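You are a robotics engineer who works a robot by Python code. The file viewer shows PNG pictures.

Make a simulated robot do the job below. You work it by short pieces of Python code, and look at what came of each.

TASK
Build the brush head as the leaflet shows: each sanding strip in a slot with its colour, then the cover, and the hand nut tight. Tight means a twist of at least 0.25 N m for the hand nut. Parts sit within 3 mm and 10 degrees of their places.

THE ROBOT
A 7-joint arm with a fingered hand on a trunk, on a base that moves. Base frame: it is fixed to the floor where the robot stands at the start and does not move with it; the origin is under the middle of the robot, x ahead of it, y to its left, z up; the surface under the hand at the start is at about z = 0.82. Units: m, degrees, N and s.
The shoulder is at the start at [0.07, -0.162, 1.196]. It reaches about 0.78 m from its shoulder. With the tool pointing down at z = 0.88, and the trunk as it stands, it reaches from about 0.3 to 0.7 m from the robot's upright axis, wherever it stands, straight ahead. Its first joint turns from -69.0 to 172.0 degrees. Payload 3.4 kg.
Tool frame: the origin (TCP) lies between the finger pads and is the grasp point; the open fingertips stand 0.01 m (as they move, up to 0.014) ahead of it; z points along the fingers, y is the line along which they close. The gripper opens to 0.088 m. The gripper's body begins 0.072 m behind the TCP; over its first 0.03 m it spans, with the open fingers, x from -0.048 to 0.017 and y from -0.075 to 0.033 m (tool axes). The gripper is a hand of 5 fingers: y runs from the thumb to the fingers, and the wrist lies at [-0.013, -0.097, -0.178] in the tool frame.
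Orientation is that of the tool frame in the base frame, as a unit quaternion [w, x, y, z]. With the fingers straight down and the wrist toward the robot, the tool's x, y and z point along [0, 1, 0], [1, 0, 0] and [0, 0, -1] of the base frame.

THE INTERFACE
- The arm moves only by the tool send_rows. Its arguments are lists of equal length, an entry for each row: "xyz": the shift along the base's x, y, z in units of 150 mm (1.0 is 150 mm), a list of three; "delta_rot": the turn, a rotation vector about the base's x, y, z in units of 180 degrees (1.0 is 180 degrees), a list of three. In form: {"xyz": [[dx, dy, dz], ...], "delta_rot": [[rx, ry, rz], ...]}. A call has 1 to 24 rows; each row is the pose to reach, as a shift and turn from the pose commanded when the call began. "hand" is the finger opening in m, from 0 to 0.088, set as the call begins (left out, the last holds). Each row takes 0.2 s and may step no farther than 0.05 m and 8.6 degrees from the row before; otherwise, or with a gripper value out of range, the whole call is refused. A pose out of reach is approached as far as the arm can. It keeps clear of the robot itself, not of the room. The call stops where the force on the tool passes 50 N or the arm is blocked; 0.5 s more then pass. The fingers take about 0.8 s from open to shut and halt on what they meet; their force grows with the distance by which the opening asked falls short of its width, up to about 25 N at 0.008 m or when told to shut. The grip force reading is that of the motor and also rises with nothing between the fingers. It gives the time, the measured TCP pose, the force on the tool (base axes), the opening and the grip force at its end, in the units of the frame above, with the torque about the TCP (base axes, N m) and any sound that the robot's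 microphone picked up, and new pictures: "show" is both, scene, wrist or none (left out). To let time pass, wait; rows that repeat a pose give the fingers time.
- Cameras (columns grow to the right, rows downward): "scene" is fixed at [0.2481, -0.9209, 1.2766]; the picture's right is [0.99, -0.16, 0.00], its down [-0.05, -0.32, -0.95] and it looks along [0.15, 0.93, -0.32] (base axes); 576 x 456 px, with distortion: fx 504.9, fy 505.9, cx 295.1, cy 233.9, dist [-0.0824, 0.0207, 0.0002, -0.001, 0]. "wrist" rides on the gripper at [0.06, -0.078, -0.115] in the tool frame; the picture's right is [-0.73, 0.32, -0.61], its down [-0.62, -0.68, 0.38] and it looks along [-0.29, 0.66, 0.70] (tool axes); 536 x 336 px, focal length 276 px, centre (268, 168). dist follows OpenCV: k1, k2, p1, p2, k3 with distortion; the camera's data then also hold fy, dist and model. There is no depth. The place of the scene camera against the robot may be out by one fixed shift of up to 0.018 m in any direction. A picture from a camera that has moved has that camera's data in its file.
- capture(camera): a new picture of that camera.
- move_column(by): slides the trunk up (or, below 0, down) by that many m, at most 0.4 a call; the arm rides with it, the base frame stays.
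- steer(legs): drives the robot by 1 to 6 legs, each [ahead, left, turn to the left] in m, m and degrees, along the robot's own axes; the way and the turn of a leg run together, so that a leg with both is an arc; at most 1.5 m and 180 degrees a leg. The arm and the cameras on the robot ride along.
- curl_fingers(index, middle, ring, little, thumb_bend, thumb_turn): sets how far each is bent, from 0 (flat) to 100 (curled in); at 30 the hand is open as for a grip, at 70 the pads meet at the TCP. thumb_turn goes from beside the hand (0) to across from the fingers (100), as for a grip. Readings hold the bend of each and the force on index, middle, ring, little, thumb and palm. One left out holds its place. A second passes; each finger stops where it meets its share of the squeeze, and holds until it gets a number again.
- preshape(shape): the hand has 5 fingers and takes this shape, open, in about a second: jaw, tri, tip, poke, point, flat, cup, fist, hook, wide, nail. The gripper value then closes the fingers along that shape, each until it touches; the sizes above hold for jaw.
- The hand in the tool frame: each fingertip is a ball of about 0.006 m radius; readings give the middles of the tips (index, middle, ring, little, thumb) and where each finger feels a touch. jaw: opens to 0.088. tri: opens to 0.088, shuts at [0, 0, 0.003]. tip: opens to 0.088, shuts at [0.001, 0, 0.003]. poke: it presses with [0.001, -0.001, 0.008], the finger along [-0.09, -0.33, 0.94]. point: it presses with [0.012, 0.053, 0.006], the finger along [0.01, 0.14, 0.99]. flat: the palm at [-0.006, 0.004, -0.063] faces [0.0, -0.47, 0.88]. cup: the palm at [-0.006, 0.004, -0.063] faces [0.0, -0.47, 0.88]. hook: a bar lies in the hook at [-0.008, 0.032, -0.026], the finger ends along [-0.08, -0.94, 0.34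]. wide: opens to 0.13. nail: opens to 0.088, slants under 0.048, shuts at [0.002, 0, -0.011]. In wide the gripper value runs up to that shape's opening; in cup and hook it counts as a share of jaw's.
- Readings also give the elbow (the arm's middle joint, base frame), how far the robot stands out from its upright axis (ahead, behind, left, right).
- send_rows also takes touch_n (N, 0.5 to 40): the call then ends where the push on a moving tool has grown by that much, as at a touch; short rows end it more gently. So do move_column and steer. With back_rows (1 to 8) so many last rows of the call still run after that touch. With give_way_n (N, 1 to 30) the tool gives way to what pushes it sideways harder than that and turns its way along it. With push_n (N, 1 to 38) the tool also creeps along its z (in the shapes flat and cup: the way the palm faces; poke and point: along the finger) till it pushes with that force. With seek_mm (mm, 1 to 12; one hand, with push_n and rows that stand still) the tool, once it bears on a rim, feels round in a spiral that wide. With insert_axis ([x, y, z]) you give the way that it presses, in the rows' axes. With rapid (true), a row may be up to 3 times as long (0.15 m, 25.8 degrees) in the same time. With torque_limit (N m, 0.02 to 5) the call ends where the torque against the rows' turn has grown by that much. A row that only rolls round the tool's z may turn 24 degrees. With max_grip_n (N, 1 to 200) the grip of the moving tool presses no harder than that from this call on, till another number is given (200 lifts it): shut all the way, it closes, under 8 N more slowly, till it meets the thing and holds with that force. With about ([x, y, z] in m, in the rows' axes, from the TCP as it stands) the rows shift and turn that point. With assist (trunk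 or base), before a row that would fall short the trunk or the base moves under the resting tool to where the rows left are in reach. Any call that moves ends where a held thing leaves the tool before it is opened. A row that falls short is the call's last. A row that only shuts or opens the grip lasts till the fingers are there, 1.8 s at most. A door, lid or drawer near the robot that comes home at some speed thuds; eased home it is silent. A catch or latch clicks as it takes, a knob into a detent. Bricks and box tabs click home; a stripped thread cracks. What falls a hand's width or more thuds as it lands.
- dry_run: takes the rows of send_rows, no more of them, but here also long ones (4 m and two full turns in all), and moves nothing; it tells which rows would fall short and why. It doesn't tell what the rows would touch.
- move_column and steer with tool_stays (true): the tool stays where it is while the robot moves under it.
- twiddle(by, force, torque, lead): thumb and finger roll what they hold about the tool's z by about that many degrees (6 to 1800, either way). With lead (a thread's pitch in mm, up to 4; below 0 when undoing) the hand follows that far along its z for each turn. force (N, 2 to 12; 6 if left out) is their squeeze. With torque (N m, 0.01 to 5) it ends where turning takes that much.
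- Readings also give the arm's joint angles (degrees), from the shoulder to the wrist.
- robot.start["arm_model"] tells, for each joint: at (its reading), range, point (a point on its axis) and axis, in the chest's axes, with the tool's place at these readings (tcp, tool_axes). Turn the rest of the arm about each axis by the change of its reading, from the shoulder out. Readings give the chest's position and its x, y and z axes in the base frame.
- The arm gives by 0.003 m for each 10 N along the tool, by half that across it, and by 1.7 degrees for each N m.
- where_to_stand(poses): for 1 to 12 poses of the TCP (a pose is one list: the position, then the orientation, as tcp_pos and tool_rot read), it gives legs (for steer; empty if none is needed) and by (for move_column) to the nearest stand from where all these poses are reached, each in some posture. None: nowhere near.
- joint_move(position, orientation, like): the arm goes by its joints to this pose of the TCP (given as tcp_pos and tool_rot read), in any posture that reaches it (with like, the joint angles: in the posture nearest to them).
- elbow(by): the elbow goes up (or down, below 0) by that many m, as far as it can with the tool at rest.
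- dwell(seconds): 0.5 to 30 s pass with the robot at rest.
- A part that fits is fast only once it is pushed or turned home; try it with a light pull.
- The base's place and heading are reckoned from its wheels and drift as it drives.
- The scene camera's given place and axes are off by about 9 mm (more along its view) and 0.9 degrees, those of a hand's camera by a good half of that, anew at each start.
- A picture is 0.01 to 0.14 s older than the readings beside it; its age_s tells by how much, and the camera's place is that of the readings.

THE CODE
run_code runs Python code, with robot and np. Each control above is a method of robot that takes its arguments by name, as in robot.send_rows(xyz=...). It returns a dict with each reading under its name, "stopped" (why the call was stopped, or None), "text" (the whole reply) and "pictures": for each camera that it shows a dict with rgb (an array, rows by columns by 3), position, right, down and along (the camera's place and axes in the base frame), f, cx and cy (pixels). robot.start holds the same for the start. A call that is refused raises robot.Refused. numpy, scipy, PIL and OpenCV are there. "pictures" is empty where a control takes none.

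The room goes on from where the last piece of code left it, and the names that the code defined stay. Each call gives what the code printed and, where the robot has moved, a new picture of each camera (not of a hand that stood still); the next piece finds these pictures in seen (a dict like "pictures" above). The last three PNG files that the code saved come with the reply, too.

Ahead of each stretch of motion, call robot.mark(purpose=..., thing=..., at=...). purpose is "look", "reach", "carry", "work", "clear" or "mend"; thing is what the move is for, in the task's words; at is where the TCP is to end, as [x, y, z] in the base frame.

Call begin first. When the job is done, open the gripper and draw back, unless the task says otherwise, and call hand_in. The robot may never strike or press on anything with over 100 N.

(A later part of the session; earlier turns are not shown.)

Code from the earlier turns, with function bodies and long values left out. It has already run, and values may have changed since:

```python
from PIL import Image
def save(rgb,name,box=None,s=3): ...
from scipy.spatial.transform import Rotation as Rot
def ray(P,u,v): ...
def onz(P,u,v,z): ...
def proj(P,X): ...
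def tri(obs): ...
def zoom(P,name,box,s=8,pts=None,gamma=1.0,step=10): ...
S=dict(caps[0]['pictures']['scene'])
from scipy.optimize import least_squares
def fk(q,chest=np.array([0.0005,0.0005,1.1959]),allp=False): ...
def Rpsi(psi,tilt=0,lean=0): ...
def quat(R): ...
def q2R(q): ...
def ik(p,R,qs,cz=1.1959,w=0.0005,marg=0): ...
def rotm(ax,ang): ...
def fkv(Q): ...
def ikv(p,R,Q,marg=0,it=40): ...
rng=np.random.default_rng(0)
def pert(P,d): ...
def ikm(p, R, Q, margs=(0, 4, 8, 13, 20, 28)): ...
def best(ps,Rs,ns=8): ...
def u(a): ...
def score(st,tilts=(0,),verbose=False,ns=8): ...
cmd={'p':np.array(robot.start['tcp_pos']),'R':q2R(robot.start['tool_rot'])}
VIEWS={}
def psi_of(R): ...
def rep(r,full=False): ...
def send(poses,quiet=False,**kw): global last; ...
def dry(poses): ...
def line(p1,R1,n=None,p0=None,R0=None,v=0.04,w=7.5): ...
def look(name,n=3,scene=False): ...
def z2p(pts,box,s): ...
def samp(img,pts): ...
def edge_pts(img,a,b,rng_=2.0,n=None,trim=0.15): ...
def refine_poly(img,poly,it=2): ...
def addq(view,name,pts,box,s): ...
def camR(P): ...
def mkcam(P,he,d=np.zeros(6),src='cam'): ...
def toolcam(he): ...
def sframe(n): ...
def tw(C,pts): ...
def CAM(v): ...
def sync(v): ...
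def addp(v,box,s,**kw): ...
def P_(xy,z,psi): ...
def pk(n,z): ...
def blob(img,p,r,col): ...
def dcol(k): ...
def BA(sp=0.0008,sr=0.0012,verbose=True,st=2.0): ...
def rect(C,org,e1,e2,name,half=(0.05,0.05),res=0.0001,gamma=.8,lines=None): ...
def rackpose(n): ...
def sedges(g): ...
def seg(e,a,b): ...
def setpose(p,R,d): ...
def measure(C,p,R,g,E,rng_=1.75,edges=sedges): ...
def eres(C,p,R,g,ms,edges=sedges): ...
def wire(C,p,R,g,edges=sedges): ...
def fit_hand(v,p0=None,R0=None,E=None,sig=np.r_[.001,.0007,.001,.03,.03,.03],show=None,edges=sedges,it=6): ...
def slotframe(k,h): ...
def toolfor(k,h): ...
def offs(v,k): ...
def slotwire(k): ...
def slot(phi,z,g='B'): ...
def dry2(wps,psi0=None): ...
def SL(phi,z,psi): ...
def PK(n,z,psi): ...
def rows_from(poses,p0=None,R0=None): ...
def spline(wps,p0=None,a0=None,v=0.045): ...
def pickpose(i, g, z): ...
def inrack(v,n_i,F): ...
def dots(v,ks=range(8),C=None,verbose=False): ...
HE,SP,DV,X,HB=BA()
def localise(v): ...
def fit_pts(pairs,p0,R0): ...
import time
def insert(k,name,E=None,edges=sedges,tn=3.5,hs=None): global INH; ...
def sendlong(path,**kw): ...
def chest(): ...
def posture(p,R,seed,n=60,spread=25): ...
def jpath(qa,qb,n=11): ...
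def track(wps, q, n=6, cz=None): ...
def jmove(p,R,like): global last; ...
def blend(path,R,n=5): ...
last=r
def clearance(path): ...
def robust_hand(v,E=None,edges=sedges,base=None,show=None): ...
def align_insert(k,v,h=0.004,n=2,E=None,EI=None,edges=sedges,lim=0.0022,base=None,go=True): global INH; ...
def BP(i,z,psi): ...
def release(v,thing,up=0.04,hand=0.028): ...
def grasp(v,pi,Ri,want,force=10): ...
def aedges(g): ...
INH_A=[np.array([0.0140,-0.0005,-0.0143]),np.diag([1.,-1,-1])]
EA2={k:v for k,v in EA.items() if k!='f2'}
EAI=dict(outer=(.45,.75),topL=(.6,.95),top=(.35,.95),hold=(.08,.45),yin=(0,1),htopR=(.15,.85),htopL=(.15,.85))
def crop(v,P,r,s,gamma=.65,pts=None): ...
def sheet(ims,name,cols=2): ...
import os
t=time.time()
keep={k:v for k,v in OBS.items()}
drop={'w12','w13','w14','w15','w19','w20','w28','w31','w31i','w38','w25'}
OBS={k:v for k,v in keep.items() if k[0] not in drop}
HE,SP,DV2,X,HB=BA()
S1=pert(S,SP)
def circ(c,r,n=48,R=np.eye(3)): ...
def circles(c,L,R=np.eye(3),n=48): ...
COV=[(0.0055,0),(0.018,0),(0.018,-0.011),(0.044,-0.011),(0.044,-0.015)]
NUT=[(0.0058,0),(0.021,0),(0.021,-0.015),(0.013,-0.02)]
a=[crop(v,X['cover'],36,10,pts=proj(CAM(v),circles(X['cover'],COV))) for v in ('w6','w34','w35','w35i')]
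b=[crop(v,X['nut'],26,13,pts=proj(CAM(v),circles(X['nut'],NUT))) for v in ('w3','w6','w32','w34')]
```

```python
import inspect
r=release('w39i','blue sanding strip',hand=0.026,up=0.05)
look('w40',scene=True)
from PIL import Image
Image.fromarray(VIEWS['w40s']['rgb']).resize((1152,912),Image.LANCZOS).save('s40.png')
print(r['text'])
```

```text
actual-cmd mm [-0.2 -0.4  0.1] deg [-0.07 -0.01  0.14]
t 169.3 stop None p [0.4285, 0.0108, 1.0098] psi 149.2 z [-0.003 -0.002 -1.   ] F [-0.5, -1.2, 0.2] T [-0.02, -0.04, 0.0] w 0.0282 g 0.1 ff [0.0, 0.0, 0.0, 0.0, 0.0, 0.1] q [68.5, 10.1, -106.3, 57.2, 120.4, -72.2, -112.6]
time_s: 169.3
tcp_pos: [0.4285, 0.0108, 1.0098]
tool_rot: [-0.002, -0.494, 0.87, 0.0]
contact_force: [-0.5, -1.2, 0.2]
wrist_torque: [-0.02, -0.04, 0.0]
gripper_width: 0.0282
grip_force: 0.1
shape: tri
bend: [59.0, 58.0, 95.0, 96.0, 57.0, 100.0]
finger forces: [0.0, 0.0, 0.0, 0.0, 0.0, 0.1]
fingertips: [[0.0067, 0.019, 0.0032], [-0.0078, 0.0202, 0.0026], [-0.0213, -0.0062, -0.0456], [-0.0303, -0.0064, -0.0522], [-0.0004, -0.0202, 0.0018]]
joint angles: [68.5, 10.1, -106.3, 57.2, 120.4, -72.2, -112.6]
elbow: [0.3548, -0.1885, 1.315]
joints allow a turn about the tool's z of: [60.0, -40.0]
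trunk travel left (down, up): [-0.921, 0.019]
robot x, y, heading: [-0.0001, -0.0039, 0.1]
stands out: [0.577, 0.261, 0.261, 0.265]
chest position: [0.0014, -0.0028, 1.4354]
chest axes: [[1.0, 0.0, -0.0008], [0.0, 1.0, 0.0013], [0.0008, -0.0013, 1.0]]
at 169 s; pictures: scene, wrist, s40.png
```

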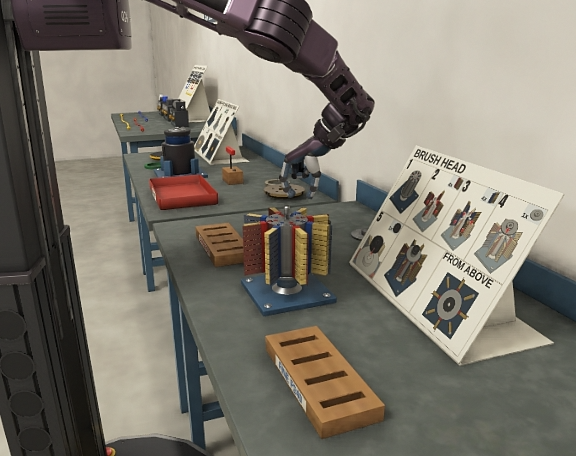

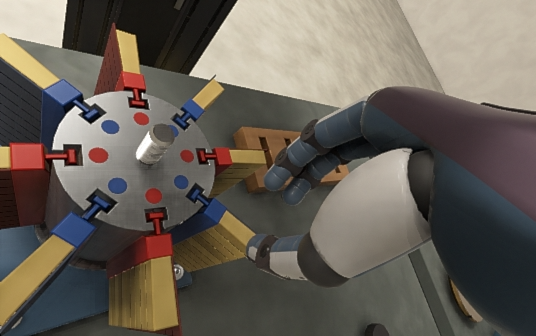

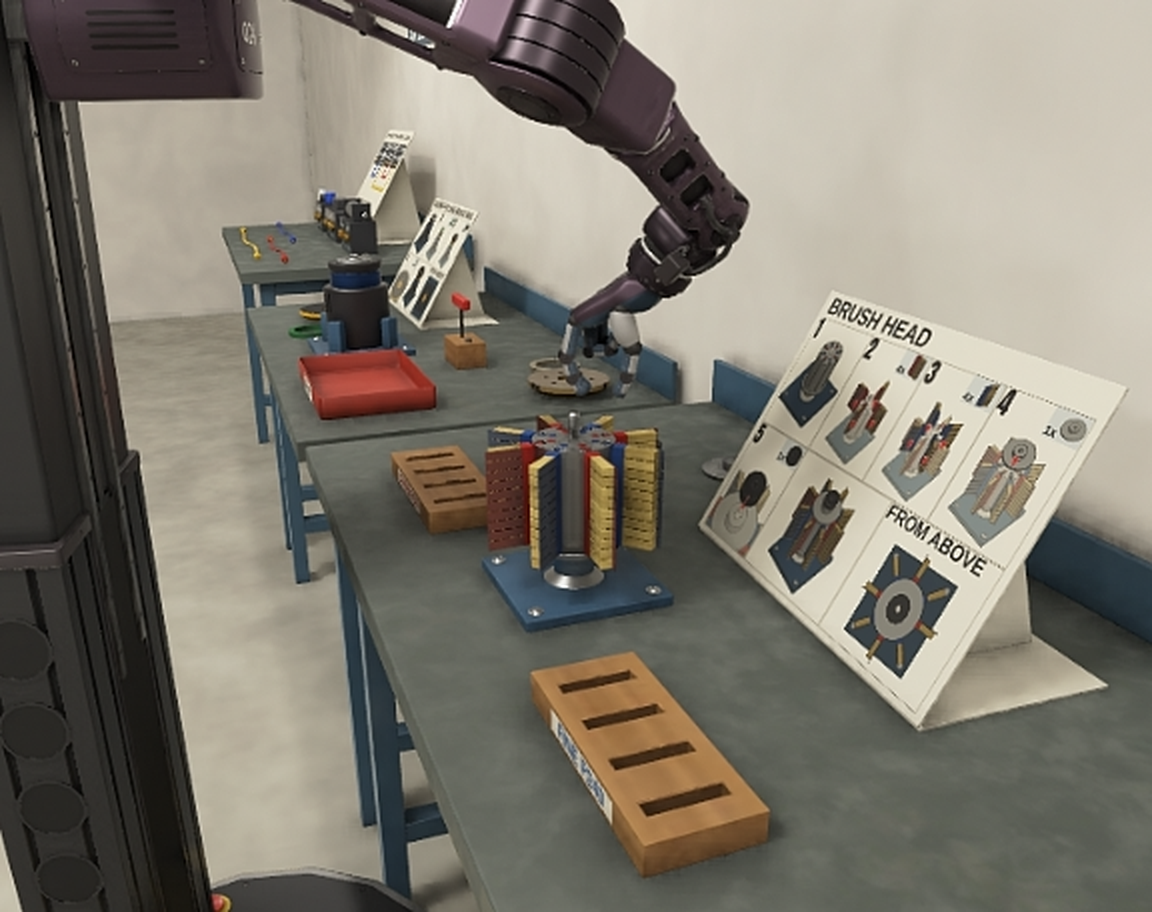

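```python
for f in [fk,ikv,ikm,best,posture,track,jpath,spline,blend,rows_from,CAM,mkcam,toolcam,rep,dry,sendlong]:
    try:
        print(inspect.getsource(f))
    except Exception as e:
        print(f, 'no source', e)
print(robot.start['arm_model'])
for px in [(197,447),(203,400),(150,290),(130,222)]:
    print(px,onz(S1,px,0.0))
```

```text
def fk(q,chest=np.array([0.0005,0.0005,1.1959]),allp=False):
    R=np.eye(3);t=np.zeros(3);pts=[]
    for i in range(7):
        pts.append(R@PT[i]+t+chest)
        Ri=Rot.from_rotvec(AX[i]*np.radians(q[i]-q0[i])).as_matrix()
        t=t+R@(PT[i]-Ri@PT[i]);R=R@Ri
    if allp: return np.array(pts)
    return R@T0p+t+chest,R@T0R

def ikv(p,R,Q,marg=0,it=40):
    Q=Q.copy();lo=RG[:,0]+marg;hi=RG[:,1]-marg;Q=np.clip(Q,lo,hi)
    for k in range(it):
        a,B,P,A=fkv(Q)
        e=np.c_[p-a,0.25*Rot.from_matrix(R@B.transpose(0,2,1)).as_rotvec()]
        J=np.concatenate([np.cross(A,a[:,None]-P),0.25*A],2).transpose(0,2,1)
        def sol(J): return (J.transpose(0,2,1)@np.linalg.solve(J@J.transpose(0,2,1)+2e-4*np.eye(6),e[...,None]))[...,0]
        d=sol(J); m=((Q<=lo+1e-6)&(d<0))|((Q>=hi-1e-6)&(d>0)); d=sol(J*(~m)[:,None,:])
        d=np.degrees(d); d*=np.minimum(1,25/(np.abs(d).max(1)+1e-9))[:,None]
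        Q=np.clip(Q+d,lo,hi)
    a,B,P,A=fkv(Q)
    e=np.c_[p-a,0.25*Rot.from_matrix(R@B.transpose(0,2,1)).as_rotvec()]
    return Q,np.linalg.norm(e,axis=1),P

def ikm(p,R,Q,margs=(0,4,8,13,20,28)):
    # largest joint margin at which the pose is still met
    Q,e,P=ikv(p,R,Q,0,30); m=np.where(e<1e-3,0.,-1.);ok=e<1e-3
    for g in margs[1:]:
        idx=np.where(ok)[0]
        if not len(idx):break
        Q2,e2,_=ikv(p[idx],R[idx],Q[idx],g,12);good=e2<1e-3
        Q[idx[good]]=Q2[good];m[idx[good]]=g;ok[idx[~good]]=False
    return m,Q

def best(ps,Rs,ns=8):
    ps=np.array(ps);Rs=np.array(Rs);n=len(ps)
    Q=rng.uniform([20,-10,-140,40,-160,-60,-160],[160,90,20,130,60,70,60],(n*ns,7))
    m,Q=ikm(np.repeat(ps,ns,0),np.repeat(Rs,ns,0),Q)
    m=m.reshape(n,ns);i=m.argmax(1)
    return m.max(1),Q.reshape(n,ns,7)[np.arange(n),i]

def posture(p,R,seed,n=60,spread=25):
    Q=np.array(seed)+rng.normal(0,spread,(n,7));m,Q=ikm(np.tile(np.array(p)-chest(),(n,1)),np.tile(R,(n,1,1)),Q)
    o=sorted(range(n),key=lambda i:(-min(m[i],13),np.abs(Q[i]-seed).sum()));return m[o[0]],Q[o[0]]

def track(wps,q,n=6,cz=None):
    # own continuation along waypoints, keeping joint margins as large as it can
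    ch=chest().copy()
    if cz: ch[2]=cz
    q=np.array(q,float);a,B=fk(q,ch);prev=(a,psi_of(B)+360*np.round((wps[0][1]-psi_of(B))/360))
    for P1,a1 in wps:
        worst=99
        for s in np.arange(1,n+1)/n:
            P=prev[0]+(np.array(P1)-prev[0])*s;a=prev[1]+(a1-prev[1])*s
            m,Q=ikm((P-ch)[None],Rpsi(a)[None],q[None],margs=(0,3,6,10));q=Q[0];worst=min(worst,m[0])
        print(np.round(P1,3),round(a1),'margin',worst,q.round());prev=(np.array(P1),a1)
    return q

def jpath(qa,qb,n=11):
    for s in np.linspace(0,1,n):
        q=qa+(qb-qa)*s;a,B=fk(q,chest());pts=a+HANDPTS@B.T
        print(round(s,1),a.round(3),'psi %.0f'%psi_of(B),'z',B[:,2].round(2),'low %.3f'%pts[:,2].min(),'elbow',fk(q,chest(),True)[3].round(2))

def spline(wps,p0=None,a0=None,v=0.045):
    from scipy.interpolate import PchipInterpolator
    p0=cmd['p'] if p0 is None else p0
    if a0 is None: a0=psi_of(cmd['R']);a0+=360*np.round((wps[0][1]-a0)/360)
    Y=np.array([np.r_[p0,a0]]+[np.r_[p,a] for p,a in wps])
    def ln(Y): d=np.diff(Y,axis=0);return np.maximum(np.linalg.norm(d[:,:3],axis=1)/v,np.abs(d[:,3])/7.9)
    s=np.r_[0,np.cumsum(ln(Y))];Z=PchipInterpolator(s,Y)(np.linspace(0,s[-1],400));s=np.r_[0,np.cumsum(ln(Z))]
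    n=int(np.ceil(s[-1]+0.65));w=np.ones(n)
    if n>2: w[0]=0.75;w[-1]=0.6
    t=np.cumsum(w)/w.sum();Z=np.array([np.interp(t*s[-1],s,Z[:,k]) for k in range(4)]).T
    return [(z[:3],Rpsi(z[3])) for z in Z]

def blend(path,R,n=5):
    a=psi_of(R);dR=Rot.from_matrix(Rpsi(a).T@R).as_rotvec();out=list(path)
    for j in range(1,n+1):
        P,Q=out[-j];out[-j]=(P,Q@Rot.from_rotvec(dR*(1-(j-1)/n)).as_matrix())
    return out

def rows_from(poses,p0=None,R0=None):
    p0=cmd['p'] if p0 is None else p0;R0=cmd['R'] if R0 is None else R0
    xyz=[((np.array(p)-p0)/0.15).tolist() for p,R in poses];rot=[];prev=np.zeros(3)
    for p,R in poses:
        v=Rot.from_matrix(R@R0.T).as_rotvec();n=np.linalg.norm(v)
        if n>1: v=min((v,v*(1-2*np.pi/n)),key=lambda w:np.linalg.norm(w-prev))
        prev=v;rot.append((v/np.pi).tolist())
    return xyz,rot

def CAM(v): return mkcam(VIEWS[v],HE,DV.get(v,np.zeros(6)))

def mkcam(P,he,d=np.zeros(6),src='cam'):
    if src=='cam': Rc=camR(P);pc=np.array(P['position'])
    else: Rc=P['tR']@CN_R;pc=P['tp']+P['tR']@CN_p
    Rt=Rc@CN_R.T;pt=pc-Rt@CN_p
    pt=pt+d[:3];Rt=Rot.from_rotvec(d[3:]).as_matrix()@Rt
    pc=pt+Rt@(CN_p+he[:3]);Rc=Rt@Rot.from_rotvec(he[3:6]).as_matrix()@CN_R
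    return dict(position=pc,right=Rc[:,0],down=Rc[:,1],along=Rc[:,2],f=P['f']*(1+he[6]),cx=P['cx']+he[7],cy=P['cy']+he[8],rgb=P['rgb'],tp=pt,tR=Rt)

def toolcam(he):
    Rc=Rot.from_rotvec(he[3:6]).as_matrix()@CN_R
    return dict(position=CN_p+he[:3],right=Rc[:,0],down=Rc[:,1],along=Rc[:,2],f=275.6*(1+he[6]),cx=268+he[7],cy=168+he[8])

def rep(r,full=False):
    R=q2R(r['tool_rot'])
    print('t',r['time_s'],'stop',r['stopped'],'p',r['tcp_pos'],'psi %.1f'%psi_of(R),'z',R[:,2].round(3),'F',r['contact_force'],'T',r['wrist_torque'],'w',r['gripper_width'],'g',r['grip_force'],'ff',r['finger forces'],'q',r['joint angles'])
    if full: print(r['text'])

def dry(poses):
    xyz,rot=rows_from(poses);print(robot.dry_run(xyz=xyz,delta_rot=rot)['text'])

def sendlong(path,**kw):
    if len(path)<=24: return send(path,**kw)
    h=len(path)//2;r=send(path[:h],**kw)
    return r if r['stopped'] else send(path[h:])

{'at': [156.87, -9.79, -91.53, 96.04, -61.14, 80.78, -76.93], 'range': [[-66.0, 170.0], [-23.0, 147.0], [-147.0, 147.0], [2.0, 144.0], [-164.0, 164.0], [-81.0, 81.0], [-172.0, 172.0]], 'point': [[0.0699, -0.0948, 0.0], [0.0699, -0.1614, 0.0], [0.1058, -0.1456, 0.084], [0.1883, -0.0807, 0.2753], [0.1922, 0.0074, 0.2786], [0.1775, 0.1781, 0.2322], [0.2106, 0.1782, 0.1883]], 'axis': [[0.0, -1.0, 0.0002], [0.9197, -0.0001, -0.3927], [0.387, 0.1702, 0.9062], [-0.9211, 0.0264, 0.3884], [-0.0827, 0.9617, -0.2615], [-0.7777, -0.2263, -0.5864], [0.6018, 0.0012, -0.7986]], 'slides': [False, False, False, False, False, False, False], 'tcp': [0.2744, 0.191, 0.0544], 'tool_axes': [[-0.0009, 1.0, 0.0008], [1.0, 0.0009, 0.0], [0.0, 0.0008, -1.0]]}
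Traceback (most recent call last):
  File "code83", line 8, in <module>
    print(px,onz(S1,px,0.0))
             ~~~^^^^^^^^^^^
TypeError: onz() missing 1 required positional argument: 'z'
at 169 s; pictures: none, as the robot has not moved
```

```python
def Rz(a): return Rot.from_euler('z',a,degrees=True).as_matrix()
def loc(p,R,th,cz,b=(0,0)): return Rz(-th)@(np.array(p)-[b[0],b[1],cz]),Rz(-th)@R
def scan(p,th,cz,psis,b=(0,0),ns=10,branch=None):
    ps=[];Rs=[]
    for a in psis:
        P,R=loc(p,Rpsi(a),th,cz,b);ps.append(P);Rs.append(R)
    n=len(ps)
    lo,hi=([20,-10,-140,20,20,-80,-160],[160,90,20,130,160,0,60]) if branch=='f' else ([20,-10,-140,20,-160,0,-160],[160,90,20,130,20,80,60])
    Q=rng.uniform(lo,hi,(n*ns,7));m,Q=ikm(np.repeat(np.array(ps),ns,0),np.repeat(np.array(Rs),ns,0),Q)
    m=np.where((Q[:,5]<0)==(branch=='f'),m,-1).reshape(n,ns)
    return m.max(1),Q.reshape(n,ns,7)[np.arange(n),m.argmax(1)]
psis=np.arange(-60,241,20)
print('psi',psis)
import time;t0=time.time()
for th in (30,45,60):
  for cz in (1.2,1.3):
    print('th',th,'cz',cz)
    for nm,p in (('cover',[.6523,.2546,.835]),('nut',[.5448,.3313,.835]),('hub',[.3916,-.0461,1.0])):
        for br in 'fn':
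            m,Q=scan(p,th,cz,psis,branch=br,ns=5);print('  ',nm,br,' '.join('%3d'%x if x>=0 else '  .' for x in m))
print(time.time()-t0)
```

```text
psi [-60 -40 -20   0  20  40  60  80 100 120 140 160 180 200 220 240]
th 30 cz 1.2
   cover f   .   .   .  13  28  28   .   .   .   .   .   .   .   .   .   .
   cover n   .   .   .  20  28  13   .   .   .   .   .   .   .   .   .   .
   nut f   .   .   .  13  20  28  28  28   .   .   .   .   .   .   .   .
   nut n   .   .   .  13  20  28  20  20   .   .   .   .   .   .   .   .
   hub f   .   .   .   .   .   .   .   0   8  13  20  13   0   0   4   .
   hub n   0   .   .   .   .   .   .   0   8  13   8  13  13   0   4   0
th 30 cz 1.3
   cover f   .   .   .   .   .   .   .   .   .   .   .   .   .   .   .   .
   cover n   .   .   .   .   .   .   .   .   .   .   .   .   .   .   .   .
   nut f   .   .   .   .   .  13   .   .   .   .   .   .   .   .   .   .
   nut n   .   .   .   .   .  13   .   .   .   .   .   .   .   .   .   .
   hub f   .   .   .   .   .   .   0   8  13  20  20  13   8   4   4   0
   hub n   .   .   .   .   .   .   0   8  13  20  20  13   8   4   4   0
th 45 cz 1.2
   cover f   .   .  20  28  28  28  28  28   .   .   .   .   .   .   .   .
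   cover n   .   .  20  28  28  28  13  28   .   .   .   .   .   .   .   .
   nut f   .   4  13   .  20  28  28  28  28   .   .   .   .   .   .   .
   nut n   .   4  13  13  20  28  28   .  28   .   .   .   .   .   .   .
   hub f   .   .   .   .   .   .   .   0   8  13  13  13  13  13   8   8
   hub n   .   .   .   .   .   .   .   0   8  13  13  20  13  13   8   8
th 45 cz 1.3
   cover f   .   .   .   .  28  20   .   .   .   .   .   .   .   .   .   .
   cover n   .   .   .   .  28   8   .   .   .   .   .   .   .   .   .   .
   nut f   .   .   .  20  28  28  28  28   .   .   .   .   .   .   .   .
   nut n   .   .   .  20  28  28  28  28   .   .   .   .   .   .   .   .
   hub f   .   .   .   .   .   .   0   4  13  13  20  20  20  13  13   8
   hub n   .   .   .   .   .   .   0   4   .  13  20  20  20  13  13   8
th 60 cz 1.2
   cover f   .   .  13  20  28  28  28  28  20   .   .   .   .   .   .   .
   cover n   .  20  13  20  28  28  13   .   .   .   .   .   .   .   .   .
   nut f   8   4   8  13  20  28  28  28  28  28   4   .   .   .   .   .
   nut n   0   4   8  13  20  20  28   .   .  28   4   .   .   .   .   .
   hub f   .   .   .   .   .   .   .   0   4   8  13  13  13  13   8   4
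   hub n   .   .   .   .   .   .   .   .   4   8  13  13  13  13   8   4
th 60 cz 1.3
   cover f   .   .  13  28  28  28  28   .   .   .   .   .   .   .   .   .
   cover n   .   .  28  28  28  28  28   .   .   .   .   .   .   .   .   .
   nut f   .   8  13  20  28  28  28  28  28   .   .   .   .   .   .   .
   nut n   .  13  13  20  20  13  28  28  28   .   .   .   .   .   .   .
   hub f   .   .   .   .   .   .   0   8  13  13  20  20  20  20  13   8
   hub n   .   .   .   .   .   .   0   8  13  13  20  20  20  20  13   8
2.2045838832855225
at 169 s; pictures: none, as the robot has not moved
```

```python
for px,z in [((197,447),0),((183,410),0),((153,224),.821),((357,201),.821),((353,203),.821),((576,322),.821)]:
    print(px,onz(S1,*px,z).round(3))
def trk(wps,q,th,n=6,b=(0,0),show=True):
    q=np.array(q,float);prev=wps[0]
    for P1,a1,c1,t1 in wps[1:]:
        worst=99
        for s in np.arange(1,n+1)/n:
            P=np.array(prev[0])+(np.array(P1)-prev[0])*s;a=prev[1]+(a1-prev[1])*s;c=prev[2]+(c1-prev[2])*s;t=prev[3]+(t1-prev[3])*s
            pl,Rl=loc(P,Rpsi(a),t,c,b)
            m,Q=ikm(pl[None],Rl[None],q[None],margs=(0,3,6,10));q=Q[0];worst=min(worst,m[0])
        pts=fk(q,np.zeros(3),True)@Rz(t1).T+[0,0,c1]
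        if show: print(np.round(P1,3),round(a1),c1,'margin',worst,q.round(),'elbow',pts[3].round(2),'wrist',pts[5].round(2))
        prev=(P1,a1,c1,t1)
    return q
qn=last['joint angles']
for th in (45,55):
    print('th',th)
    trk([([.4285,.0108,1.01],149,1.435,0),([.4285,.0108,1.01],149,1.435,th),([.62,.24,1.06],35,1.435,th),([.62,.24,.91],35,1.28,th),([.6523,.2546,.835],35,1.28,th),([.62,.24,.95],40,1.28,th),([.45,.05,1.04],110,1.28,th),([.3916,-.0461,1.02],140,1.28,th),([.3916,-.0461,.99],140,1.28,th),([.5448,.3313,.95],70,1.28,th),([.5448,.3313,.835],70,1.28,th),([.3916,-.0461,1.02],140,1.28,th),([.3916,-.0461,1.0],220,1.28,th),([.3916,-.0461,1.0],100,1.28,th)],qn,th)
```

```text
(197, 447) [0.15  0.444 0.   ]
(183, 410) [0.094 0.647 0.   ]
(153, 224) [0.082 0.428 0.821]
(357, 201) [0.711 0.568 0.821]
(353, 203) [0.692 0.548 0.821]
(576, 322) [ 0.9   -0.251  0.821]
th 45
[0.428 0.011 1.01 ] 149 1.435 margin 10.0 [  61.   73. -107.   93.  126.  -49. -111.] elbow [ 0.44 -0.2   1.37] wrist [ 0.52 -0.03  1.19]
[0.62 0.24 1.06] 35 1.435 margin -1.0 [  80.   43. -116.   73.   49.  -35.   72.] elbow [ 0.47 -0.03  1.38] wrist [0.55 0.17 1.24]
[0.62 0.24 0.91] 35 1.28 margin 10.0 [  81.   43. -116.   74.   50.  -36.   72.] elbow [ 0.47 -0.03  1.23] wrist [0.55 0.17 1.09]
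[0.652 0.255 0.835] 35 1.28 margin 10.0 [  69.   28. -117.   39.   72.  -21.   49.] elbow [0.44 0.03 1.17] wrist [0.58 0.19 1.01]
[0.62 0.24 0.95] 40 1.28 margin 10.0 [  88.   46. -119.   78.   57.  -35.   64.] elbow [ 0.47 -0.05  1.26] wrist [0.55 0.17 1.13]
[0.45 0.05 1.04] 110 1.28 margin 10.0 [ 119.   93. -131.  120.  110.  -52.  -49.] elbow [ 0.39 -0.27  1.27] wrist [ 0.5  -0.04  1.22]
[ 0.392 -0.046  1.02 ] 140 1.28 margin 10.0 [  99.  105. -115.  123.  117.  -71.  -85.] elbow [ 0.34 -0.32  1.26] wrist [ 0.47 -0.1   1.2 ]
[ 0.392 -0.046  0.99 ] 140 1.28 margin 10.0 [  97.  103. -121.  121.  115.  -65.  -89.] elbow [ 0.35 -0.31  1.26] wrist [ 0.47 -0.1   1.17]
[0.545 0.331 0.95 ] 70 1.28 margin 10.0 [  96.   29. -137.   73.   91.  -14.   27.] elbow [0.46 0.04 1.29] wrist [0.52 0.24 1.13]
[0.545 0.331 0.835] 70 1.28 margin 10.0 [  73.   24. -124.   51.  102.  -12.    3.] elbow [0.43 0.05 1.18] wrist [0.52 0.24 1.01]
[ 0.392 -0.046  1.02 ] 140 1.28 margin 10.0 [  93.  104. -111.  123.  118.  -69.  -86.] elbow [ 0.34 -0.32  1.27] wrist [ 0.47 -0.1   1.2 ]
[ 0.392 -0.046  1.   ] 220 1.28 margin 10.0 [ -48.  119.   10.  123.  116.  -71. -142.] elbow [ 0.45 -0.16  1.36] wrist [0.46 0.03 1.18]
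[ 0.392 -0.046  1.   ] 100 1.28 margin 10.0 [ 14. 116. -66. 132. 154. -14. -98.] elbow [ 0.36 -0.28  1.39] wrist [ 0.42 -0.14  1.18]
th 55
[0.428 0.011 1.01 ] 149 1.435 margin 10.0 [  56.   84. -108.   96.  134.  -44. -119.] elbow [ 0.45 -0.17  1.39] wrist [ 0.52 -0.03  1.19]
[0.62 0.24 1.06] 35 1.435 margin 10.0 [  70.   60. -100.   80.   43.  -40.   71.] elbow [ 0.48 -0.04  1.37] wrist [0.55 0.17 1.24]
[0.62 0.24 0.91] 35 1.28 margin 10.0 [  70.   60. -100.   81.   44.  -40.   70.] elbow [ 0.48 -0.04  1.21] wrist [0.55 0.17 1.09]
[0.652 0.255 0.835] 35 1.28 margin 10.0 [  63.   46. -103.   53.   54.  -25.   61.] elbow [0.46 0.02 1.17] wrist [0.58 0.19 1.01]
[0.62 0.24 0.95] 40 1.28 margin 10.0 [  77.   64. -102.   86.   51.  -41.   60.] elbow [ 0.48 -0.06  1.24] wrist [0.55 0.17 1.13]
[0.45 0.05 1.04] 110 1.28 margin 10.0 [  88.  108. -102.  122.  113.  -52.  -53.] elbow [ 0.38 -0.27  1.28] wrist [ 0.5  -0.04  1.22]
[ 0.392 -0.046  1.02 ] 140 1.28 margin 10.0 [  87.  120. -107.  124.  119.  -70.  -92.] elbow [ 0.33 -0.3   1.28] wrist [ 0.47 -0.1   1.2 ]
[ 0.392 -0.046  0.99 ] 140 1.28 margin 10.0 [  87.  117. -114.  122.  117.  -65.  -95.] elbow [ 0.34 -0.3   1.27] wrist [ 0.47 -0.1   1.17]
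[0.545 0.331 0.95 ] 70 1.28 margin 10.0 [  87.   51. -117.   82.   71.  -26.   32.] elbow [0.48 0.01 1.26] wrist [0.52 0.24 1.13]
[0.545 0.331 0.835] 70 1.28 margin 10.0 [  72.   40. -120.   62.   72.  -11.   31.] elbow [0.46 0.05 1.19] wrist [0.52 0.24 1.01]
[ 0.392 -0.046  1.02 ] 140 1.28 margin 10.0 [  89.  120. -108.  124.  118.  -71.  -91.] elbow [ 0.33 -0.3   1.27] wrist [ 0.47 -0.1   1.2 ]
[ 0.392 -0.046  1.   ] 220 1.28 margin 10.0 [ -19.  111.  -22.  127.  112.  -71. -143.] elbow [ 0.44 -0.16  1.37] wrist [0.46 0.03 1.18]
[ 0.392 -0.046  1.   ] 100 1.28 margin 10.0 [  40.  123.  -95.  132.  154.  -18. -103.] elbow [ 0.34 -0.27  1.39] wrist [ 0.42 -0.14  1.18]
at 169 s; pictures: none, as the robot has not moved
```

```python
print(localise('w40'),DV['w40'].round(4));C40=CAM('w40');print(C40['tp'],psi_of(C40['tR']))
robot.mark(purpose='reach',thing='cover',at=[0.6523,0.2546,0.835])
r=robot.steer(legs=[[0,0,50]],tool_stays=True);last=r;rep(r,True)
cmd['p']=np.array(r['tcp_pos']);cmd['R']=q2R(r['tool_rot'])
look('w41',scene=True)
C=CAM('w41');zoom(C,'z41.png',(0,40,300,300),3,pts=proj(C,np.array([X[f'd{k}'] for k in range(8)])))
```

```text
dots [0, 1, 2, 4, 5, 6, 7] shift [-0.31 -1.36]
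True [ 0.0004  0.0003 -0.0007 -0.0003 -0.0001 -0.0007]
[0.4273 0.0106 1.0104] 149.37083146725115
t 176.6 stop None p [0.4281, 0.0118, 1.0097] psi 149.2 z [-0.005 -0.003 -1.   ] F [-0.3, 0.2, 0.3] T [-0.01, -0.03, 0.03] w 0.0282 g 0.2 ff [0.1, 0.0, 0.0, 0.0, 0.0, 0.0] q [59.3, 78.6, -107.4, 95.7, 128.3, -47.0, -113.4]
time_s: 176.6
tcp_pos: [0.4281, 0.0118, 1.0097]
tool_rot: [-0.003, -0.494, 0.869, 0.0]
contact_force: [-0.3, 0.2, 0.3]
wrist_torque: [-0.01, -0.03, 0.03]
gripper_width: 0.0282
grip_force: 0.2
shape: tri
bend: [59.0, 58.0, 95.0, 96.0, 57.0, 100.0]
finger forces: [0.1, 0.0, 0.0, 0.0, 0.0, 0.0]
fingertips: [[0.0067, 0.019, 0.0032], [-0.0078, 0.0202, 0.0026], [-0.0213, -0.0062, -0.0456], [-0.0303, -0.0064, -0.0522], [-0.0004, -0.0202, 0.0018]]
joint angles: [59.3, 78.6, -107.4, 95.7, 128.3, -47.0, -113.4]
elbow: [0.444, -0.1888, 1.3814]
trunk travel left (down, up): [-0.92, 0.02]
robot x, y, heading: [-0.0011, -0.003, 50.3]
stands out: [0.362, 0.261, 0.261, 0.522]
chest position: [0.0029, -0.0012, 1.4336]
chest axes: [[0.6419, 0.7668, -0.0001], [-0.7667, 0.6419, 0.0024], [0.0019, -0.0014, 1.0]]
at 177 s; pictures: scene, wrist, z41.png
```

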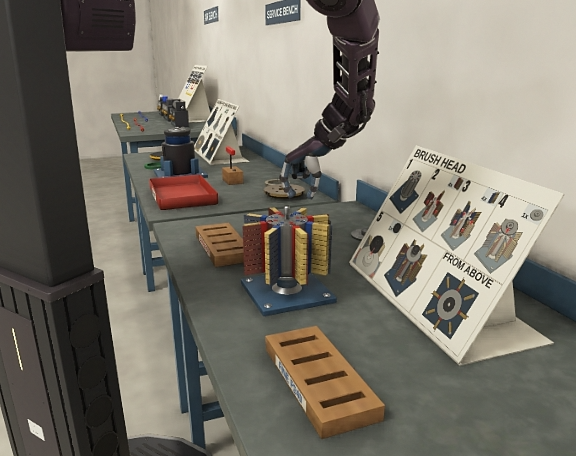

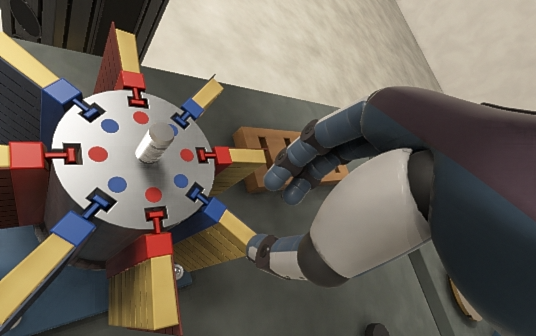

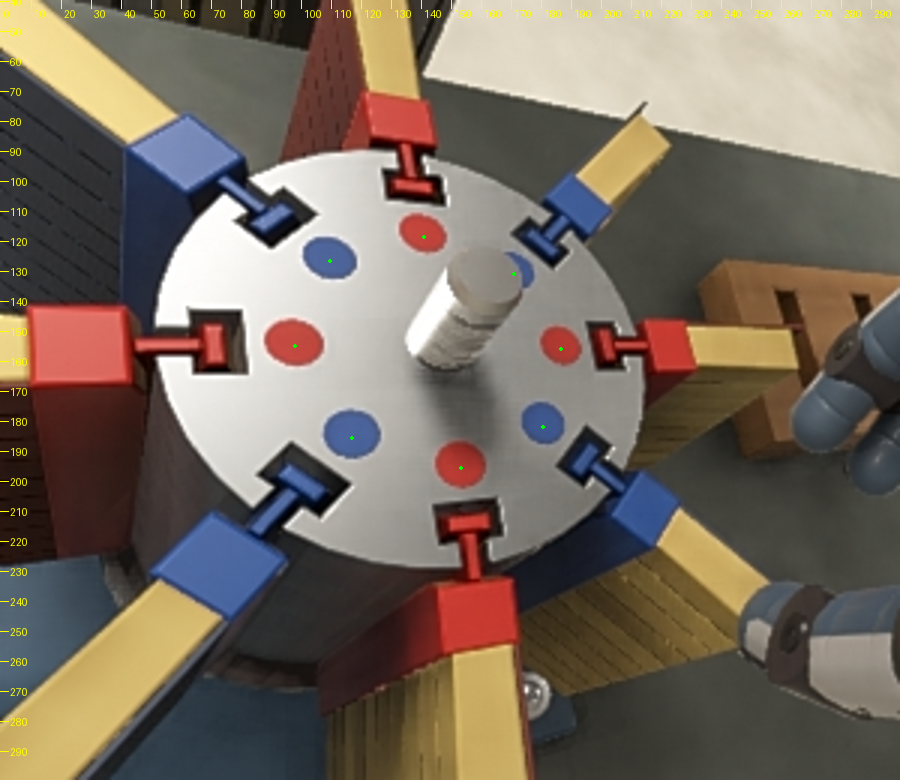

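```python
print(localise('w41'),DV['w41'].round(4));sync('w41')
wps=[([.455,.04,1.04],137),([.56,.16,1.06],85),([.6523,.2546,1.06],45)]
path=spline(wps);print(len(path));dry(path)
trk([([.4285,.0108,1.01],149,1.435,50)]+[(p,a,1.435,50) for p,a in wps]+[([.6523,.2546,.91],45,1.285,50),([.6523,.2546,.835],45,1.285,50),([.6523,.2546,.835],45,1.26,50),([.6,.2,.97],55,1.26,50),([.3916,-.0461,1.03],110,1.26,50),([.3916,-.0461,.99],110,1.26,50)],last['joint angles'],50)
```

```text
dots [0, 1, 2, 4, 5, 6, 7] shift [-0.28 -1.23]
True [ 0.0005  0.0002 -0.0004 -0.0003 -0.0002 -0.0006]
actual-cmd mm [-0.2 -1.   0.4] deg [ 0.15 -0.06  0.08]
14
every row is in reach
fingertips at the last pose, as now bent (base frame): [[0.661, 0.274, 1.057], [0.673, 0.265, 1.057], [0.664, 0.237, 1.106], [0.669, 0.23, 1.112], [0.639, 0.242, 1.058]]
[0.455 0.04  1.04 ] 137 1.435 margin 10.0 [  63.   80. -105.   96.  130.  -46. -102.] elbow [ 0.44 -0.19  1.39] wrist [ 0.53 -0.02  1.22]
[0.56 0.16 1.06] 85 1.435 margin 10.0 [  79.   68. -116.   86.  115.  -19.  -38.] elbow [ 0.47 -0.12  1.39] wrist [0.56 0.06 1.24]
[0.652 0.255 1.06 ] 45 1.435 margin 10.0 [  86.   43. -133.   61.   77.  -17.   48.] elbow [0.47 0.01 1.4 ] wrist [0.59 0.18 1.24]
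[0.652 0.255 0.91 ] 45 1.285 margin 10.0 [  86.   43. -133.   61.   77.  -17.   48.] elbow [0.47 0.01 1.25] wrist [0.59 0.18 1.09]
[0.652 0.255 0.835] 45 1.285 margin 10.0 [  70.   35. -124.   42.   96.  -12.   25.] elbow [0.45 0.03 1.18] wrist [0.59 0.18 1.01]
[0.652 0.255 0.835] 45 1.26 margin 10.0 [  77.   38. -131.   50.   86.  -12.   39.] elbow [0.46 0.03 1.18] wrist [0.59 0.18 1.01]
[0.6  0.2  0.97] 55 1.26 margin 10.0 [ 106.   62. -137.   93.   66.  -25.   45.] elbow [ 0.47 -0.1   1.29] wrist [0.55 0.11 1.15]
[ 0.392 -0.046  1.03 ] 110 1.26 margin 10.0 [ 108.  127. -110.  132.  109.  -71.  -57.] elbow [ 0.27 -0.34  1.2 ] wrist [ 0.44 -0.13  1.21]
[ 0.392 -0.046  0.99 ] 110 1.26 margin 10.0 [ 108.  127. -119.  130.  104.  -65.  -61.] elbow [ 0.27 -0.34  1.2 ] wrist [ 0.44 -0.13  1.17]
at 177 s; pictures: scene, wrist
```

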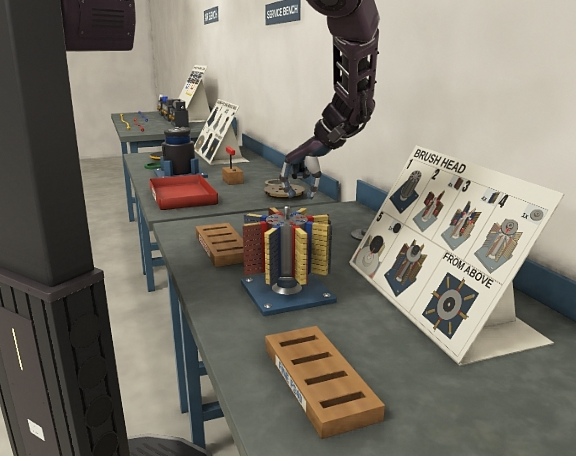

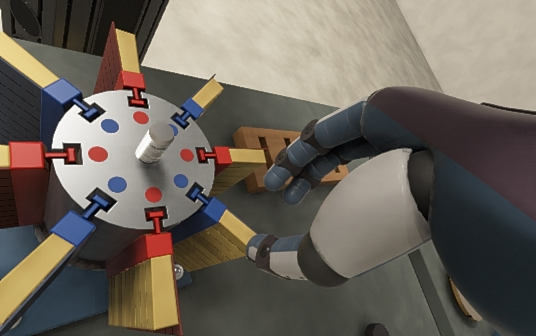

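```python
wps=[([.455,.04,1.035],137),([.56,.165,1.05],85),([.6523,.2546,1.05],45)]
robot.mark(purpose='reach',thing='cover',at=[0.6523,0.2546,0.835])
r=send(spline(wps),hand=0.056)
look('w42')
if not r['stopped'] and np.linalg.norm(np.array(r['tcp_pos'])-wps[-1][0])<0.01:
    cz0=r['chest position'][2];print('chest',cz0,'elbow',r['elbow'])
    r=robot.move_column(by=-0.14);last=r;rep(r,True);cmd['p']=np.array(r['tcp_pos']);cmd['R']=q2R(r['tool_rot'])
    look('w43',scene=True)
    C=CAM('w43');zoom(C,'z43.png',(100,130,330,336),4,pts=proj(C,np.vstack(circles(X['cover'],COV,np.eye(3)))) if False else None)
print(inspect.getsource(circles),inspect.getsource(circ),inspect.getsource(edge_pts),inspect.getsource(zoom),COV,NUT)
```

```text
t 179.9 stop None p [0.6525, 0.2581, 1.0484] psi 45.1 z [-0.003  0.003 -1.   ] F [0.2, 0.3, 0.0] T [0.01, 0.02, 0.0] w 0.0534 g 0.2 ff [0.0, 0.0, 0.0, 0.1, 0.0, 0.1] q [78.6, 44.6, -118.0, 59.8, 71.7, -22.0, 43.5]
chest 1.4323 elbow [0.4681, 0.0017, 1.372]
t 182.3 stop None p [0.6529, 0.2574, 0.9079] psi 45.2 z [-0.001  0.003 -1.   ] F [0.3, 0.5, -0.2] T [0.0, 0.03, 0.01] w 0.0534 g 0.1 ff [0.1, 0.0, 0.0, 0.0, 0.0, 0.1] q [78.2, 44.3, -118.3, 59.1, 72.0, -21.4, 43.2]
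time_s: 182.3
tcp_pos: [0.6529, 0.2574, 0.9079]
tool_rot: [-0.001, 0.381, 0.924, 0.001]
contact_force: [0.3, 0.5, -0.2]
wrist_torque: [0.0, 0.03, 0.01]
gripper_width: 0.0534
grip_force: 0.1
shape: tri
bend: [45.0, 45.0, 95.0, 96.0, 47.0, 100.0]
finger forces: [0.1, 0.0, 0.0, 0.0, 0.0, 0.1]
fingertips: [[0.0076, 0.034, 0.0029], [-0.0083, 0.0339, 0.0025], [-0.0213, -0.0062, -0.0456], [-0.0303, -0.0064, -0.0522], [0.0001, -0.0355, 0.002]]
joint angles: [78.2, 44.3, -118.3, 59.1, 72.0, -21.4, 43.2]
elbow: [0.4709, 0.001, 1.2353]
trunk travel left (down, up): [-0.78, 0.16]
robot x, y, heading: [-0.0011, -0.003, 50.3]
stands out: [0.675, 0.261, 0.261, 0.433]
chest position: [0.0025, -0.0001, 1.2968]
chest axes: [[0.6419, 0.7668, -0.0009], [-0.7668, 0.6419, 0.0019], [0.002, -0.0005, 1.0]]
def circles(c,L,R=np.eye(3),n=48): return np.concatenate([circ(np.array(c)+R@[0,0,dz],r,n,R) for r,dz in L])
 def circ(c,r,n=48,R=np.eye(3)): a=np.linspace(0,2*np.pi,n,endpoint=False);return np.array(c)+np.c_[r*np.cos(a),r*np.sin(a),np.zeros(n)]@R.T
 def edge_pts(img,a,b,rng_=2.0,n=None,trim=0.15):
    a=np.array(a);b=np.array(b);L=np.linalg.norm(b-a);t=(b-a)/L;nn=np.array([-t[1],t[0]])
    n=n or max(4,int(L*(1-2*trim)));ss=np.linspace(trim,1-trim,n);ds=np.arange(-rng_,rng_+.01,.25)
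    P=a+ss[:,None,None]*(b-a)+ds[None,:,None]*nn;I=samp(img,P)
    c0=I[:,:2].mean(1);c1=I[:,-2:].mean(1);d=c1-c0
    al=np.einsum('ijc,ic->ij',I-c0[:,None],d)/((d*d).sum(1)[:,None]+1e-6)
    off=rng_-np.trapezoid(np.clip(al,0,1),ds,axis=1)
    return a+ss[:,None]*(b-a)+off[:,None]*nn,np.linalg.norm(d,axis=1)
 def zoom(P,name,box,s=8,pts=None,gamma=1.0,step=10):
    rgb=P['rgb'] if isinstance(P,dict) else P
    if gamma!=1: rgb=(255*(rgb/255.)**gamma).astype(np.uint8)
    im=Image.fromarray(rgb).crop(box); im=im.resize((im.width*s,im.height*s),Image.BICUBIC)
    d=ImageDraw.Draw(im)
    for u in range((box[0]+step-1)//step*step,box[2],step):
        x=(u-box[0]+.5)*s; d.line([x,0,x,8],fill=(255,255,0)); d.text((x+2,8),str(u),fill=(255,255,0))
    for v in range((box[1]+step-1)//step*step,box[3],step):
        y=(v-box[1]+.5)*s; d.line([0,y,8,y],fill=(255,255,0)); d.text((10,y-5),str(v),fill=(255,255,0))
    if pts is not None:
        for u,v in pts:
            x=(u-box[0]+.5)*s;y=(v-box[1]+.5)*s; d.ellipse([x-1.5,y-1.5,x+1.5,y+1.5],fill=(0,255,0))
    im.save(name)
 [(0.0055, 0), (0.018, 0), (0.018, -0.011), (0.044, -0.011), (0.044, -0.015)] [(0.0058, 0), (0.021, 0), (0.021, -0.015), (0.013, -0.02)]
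at 182 s; pictures: scene, wrist, z43.png
```

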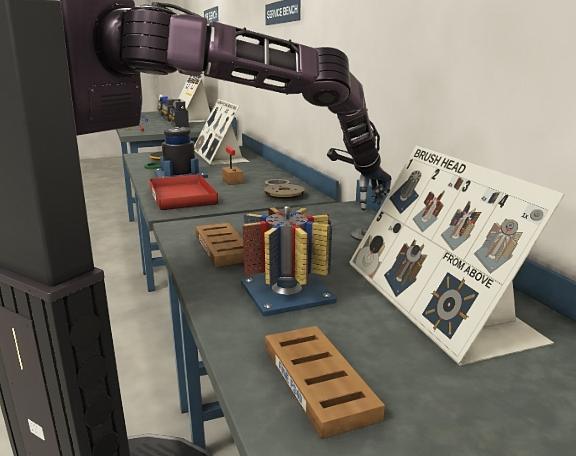

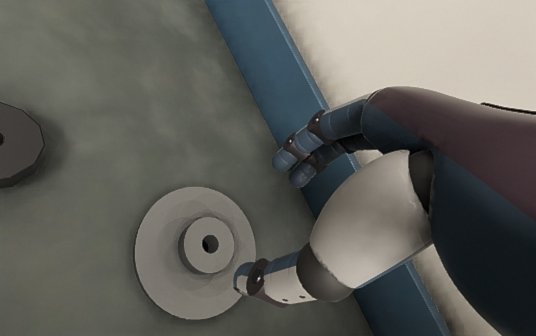

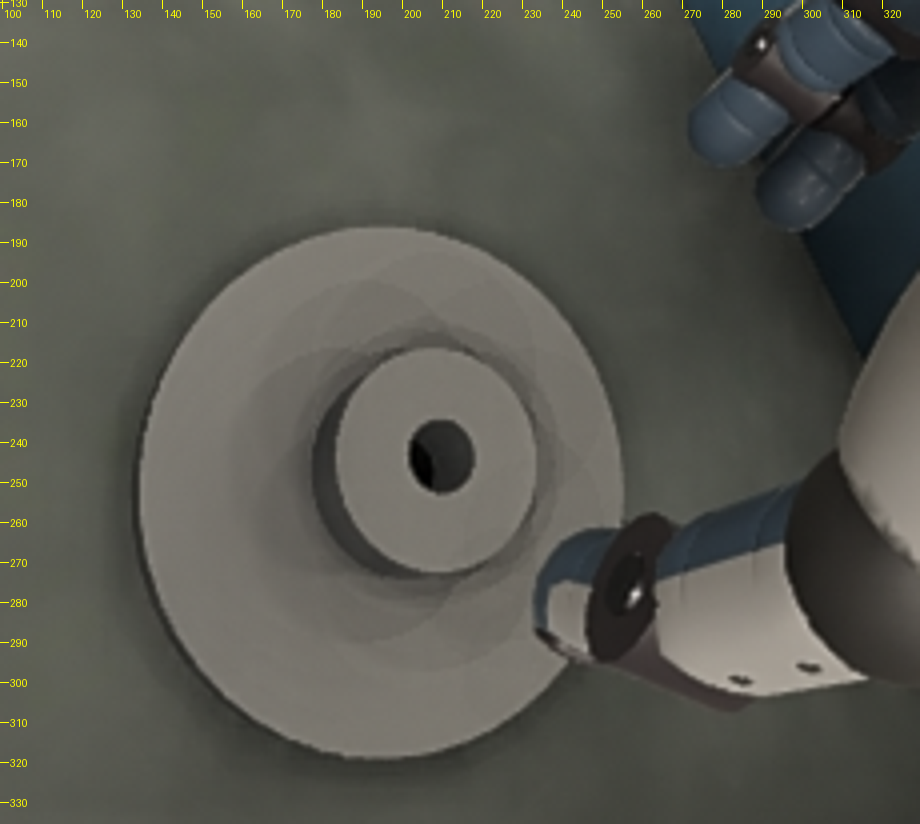

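```python
def cedge(C,c,r,R=np.eye(3),n=72,w=2.5,mincon=12,mask=None,sign=None):
    P3=circ(c,r,n,R);P=proj(C,P3);Po=proj(C,circ(c,r*1.02,n,R))
    t=np.roll(P,-1,0)-np.roll(P,1,0);nn=np.c_[t[:,1],-t[:,0]];nn/=np.linalg.norm(nn,axis=1)[:,None];nn*=np.sign(((Po-P)*nn).sum(1))[:,None]
    ds=np.arange(-w,w+.01,.125);Q=P[:,None]+ds[None,:,None]*nn[:,None];I=samp(C['rgb'],Q)
    g=np.gradient(I,axis=1);from scipy.ndimage import gaussian_filter1d
    g=gaussian_filter1d(g,3,axis=1,mode='nearest')
    m=np.linalg.norm(g,axis=2) if sign is None else np.maximum(sign*g.sum(2)/np.sqrt(3),0)
    k=m.argmax(1);off=[]
    for i in range(n):
        lo=max(0,k[i]-6);hi=min(len(ds),k[i]+7);ww=np.maximum(m[i,lo:hi]-0.6*m[i,k[i]],0);off.append((ww*ds[lo:hi]).sum()/(ww.sum()+1e-9))
    off=np.array(off);con=m.max(1)*8*1.5;E=P+off[:,None]*nn
    ok=(con>mincon)&(k>2)&(k<len(ds)-3)&(E[:,0]>2)&(E[:,0]<533)&(E[:,1]>2)&(E[:,1]<333)
    if mask is not None: ok&=mask(E)
    return E[ok]
def cres(C,E,c,r,R=np.eye(3)):
    # pixel distance of edge points from the circle
    d=np.array([ray(C,*e)[1] for e in E]);o=np.array(C['position']);nz=R[:,2]
    t=((np.array(c)-o)@nz)/(d@nz);Pp=o+d*t[:,None]-c;rr=np.linalg.norm(Pp,axis=1)
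    Pc=c+Pp/rr[:,None]*r;return np.linalg.norm(proj(C,Pc)-E,axis=1)*np.sign(rr-r)
x=np.array([.6523,.2546,.8364,.0062,.0187,.0455,-.011])
for it,w in enumerate((5,3,2)):
    Es={}
    for v in ('w42','w43'):
        C=CAM(v);mk=(lambda E:~((E[:,0]>230)&(E[:,1]>254)))
        Es[v]=[cedge(C,x[:3],x[3],w=min(w,3),mask=mk,sign=1),cedge(C,x[:3],x[4],w=w,mask=mk,sign=-1),cedge(C,x[:3]+[0,0,x[6]],x[5],w=w,mask=mk,sign=-1)]
    def f(y):
        out=[]
        for v,d in (('w43',np.zeros(3)),('w42',y[7:10])):
            C=CAM(v);out+= [cres(C,Es[v][0],y[:3]+d,y[3]),cres(C,Es[v][1],y[:3]+d,y[4]),cres(C,Es[v][2],y[:3]+d+[0,0,y[6]],y[5])]
        return np.r_[np.concatenate(out),y[7:10]/.001*0.5]
    s=least_squares(f,np.r_[x,0,0,0],loss='soft_l1',f_scale=.3,x_scale=1e-3);x=s.x[:7];print(s.x.round(4),[len(e) for v in Es for e in Es[v]],np.median(np.abs(s.fun)).round(2))
C=CAM('w43');zoom(C,'z43.png',(120,170,280,330),6,pts=np.vstack(Es['w43']))
C=CAM('w42');zoom(C,'z42.png',(0,130,260,336),4,pts=np.vstack(Es['w42']))
```

```text
[ 0.6503  0.2556  0.838   0.0062  0.0189  0.0459 -0.011   0.0014 -0.0016  0.    ] [72, 72, 72, 67, 69, 60] 0.09
[ 0.6504  0.2557  0.8377  0.0062  0.019   0.046  -0.0109  0.0013 -0.0016  0.    ] [72, 72, 72, 72, 70, 61] 0.1
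[ 0.6505  0.2557  0.8376  0.0063  0.019   0.046  -0.011   0.0012 -0.0015  0.    ] [35, 39, 35, 72, 70, 61] 0.09
at 182 s; pictures: z43.png, z42.png
```

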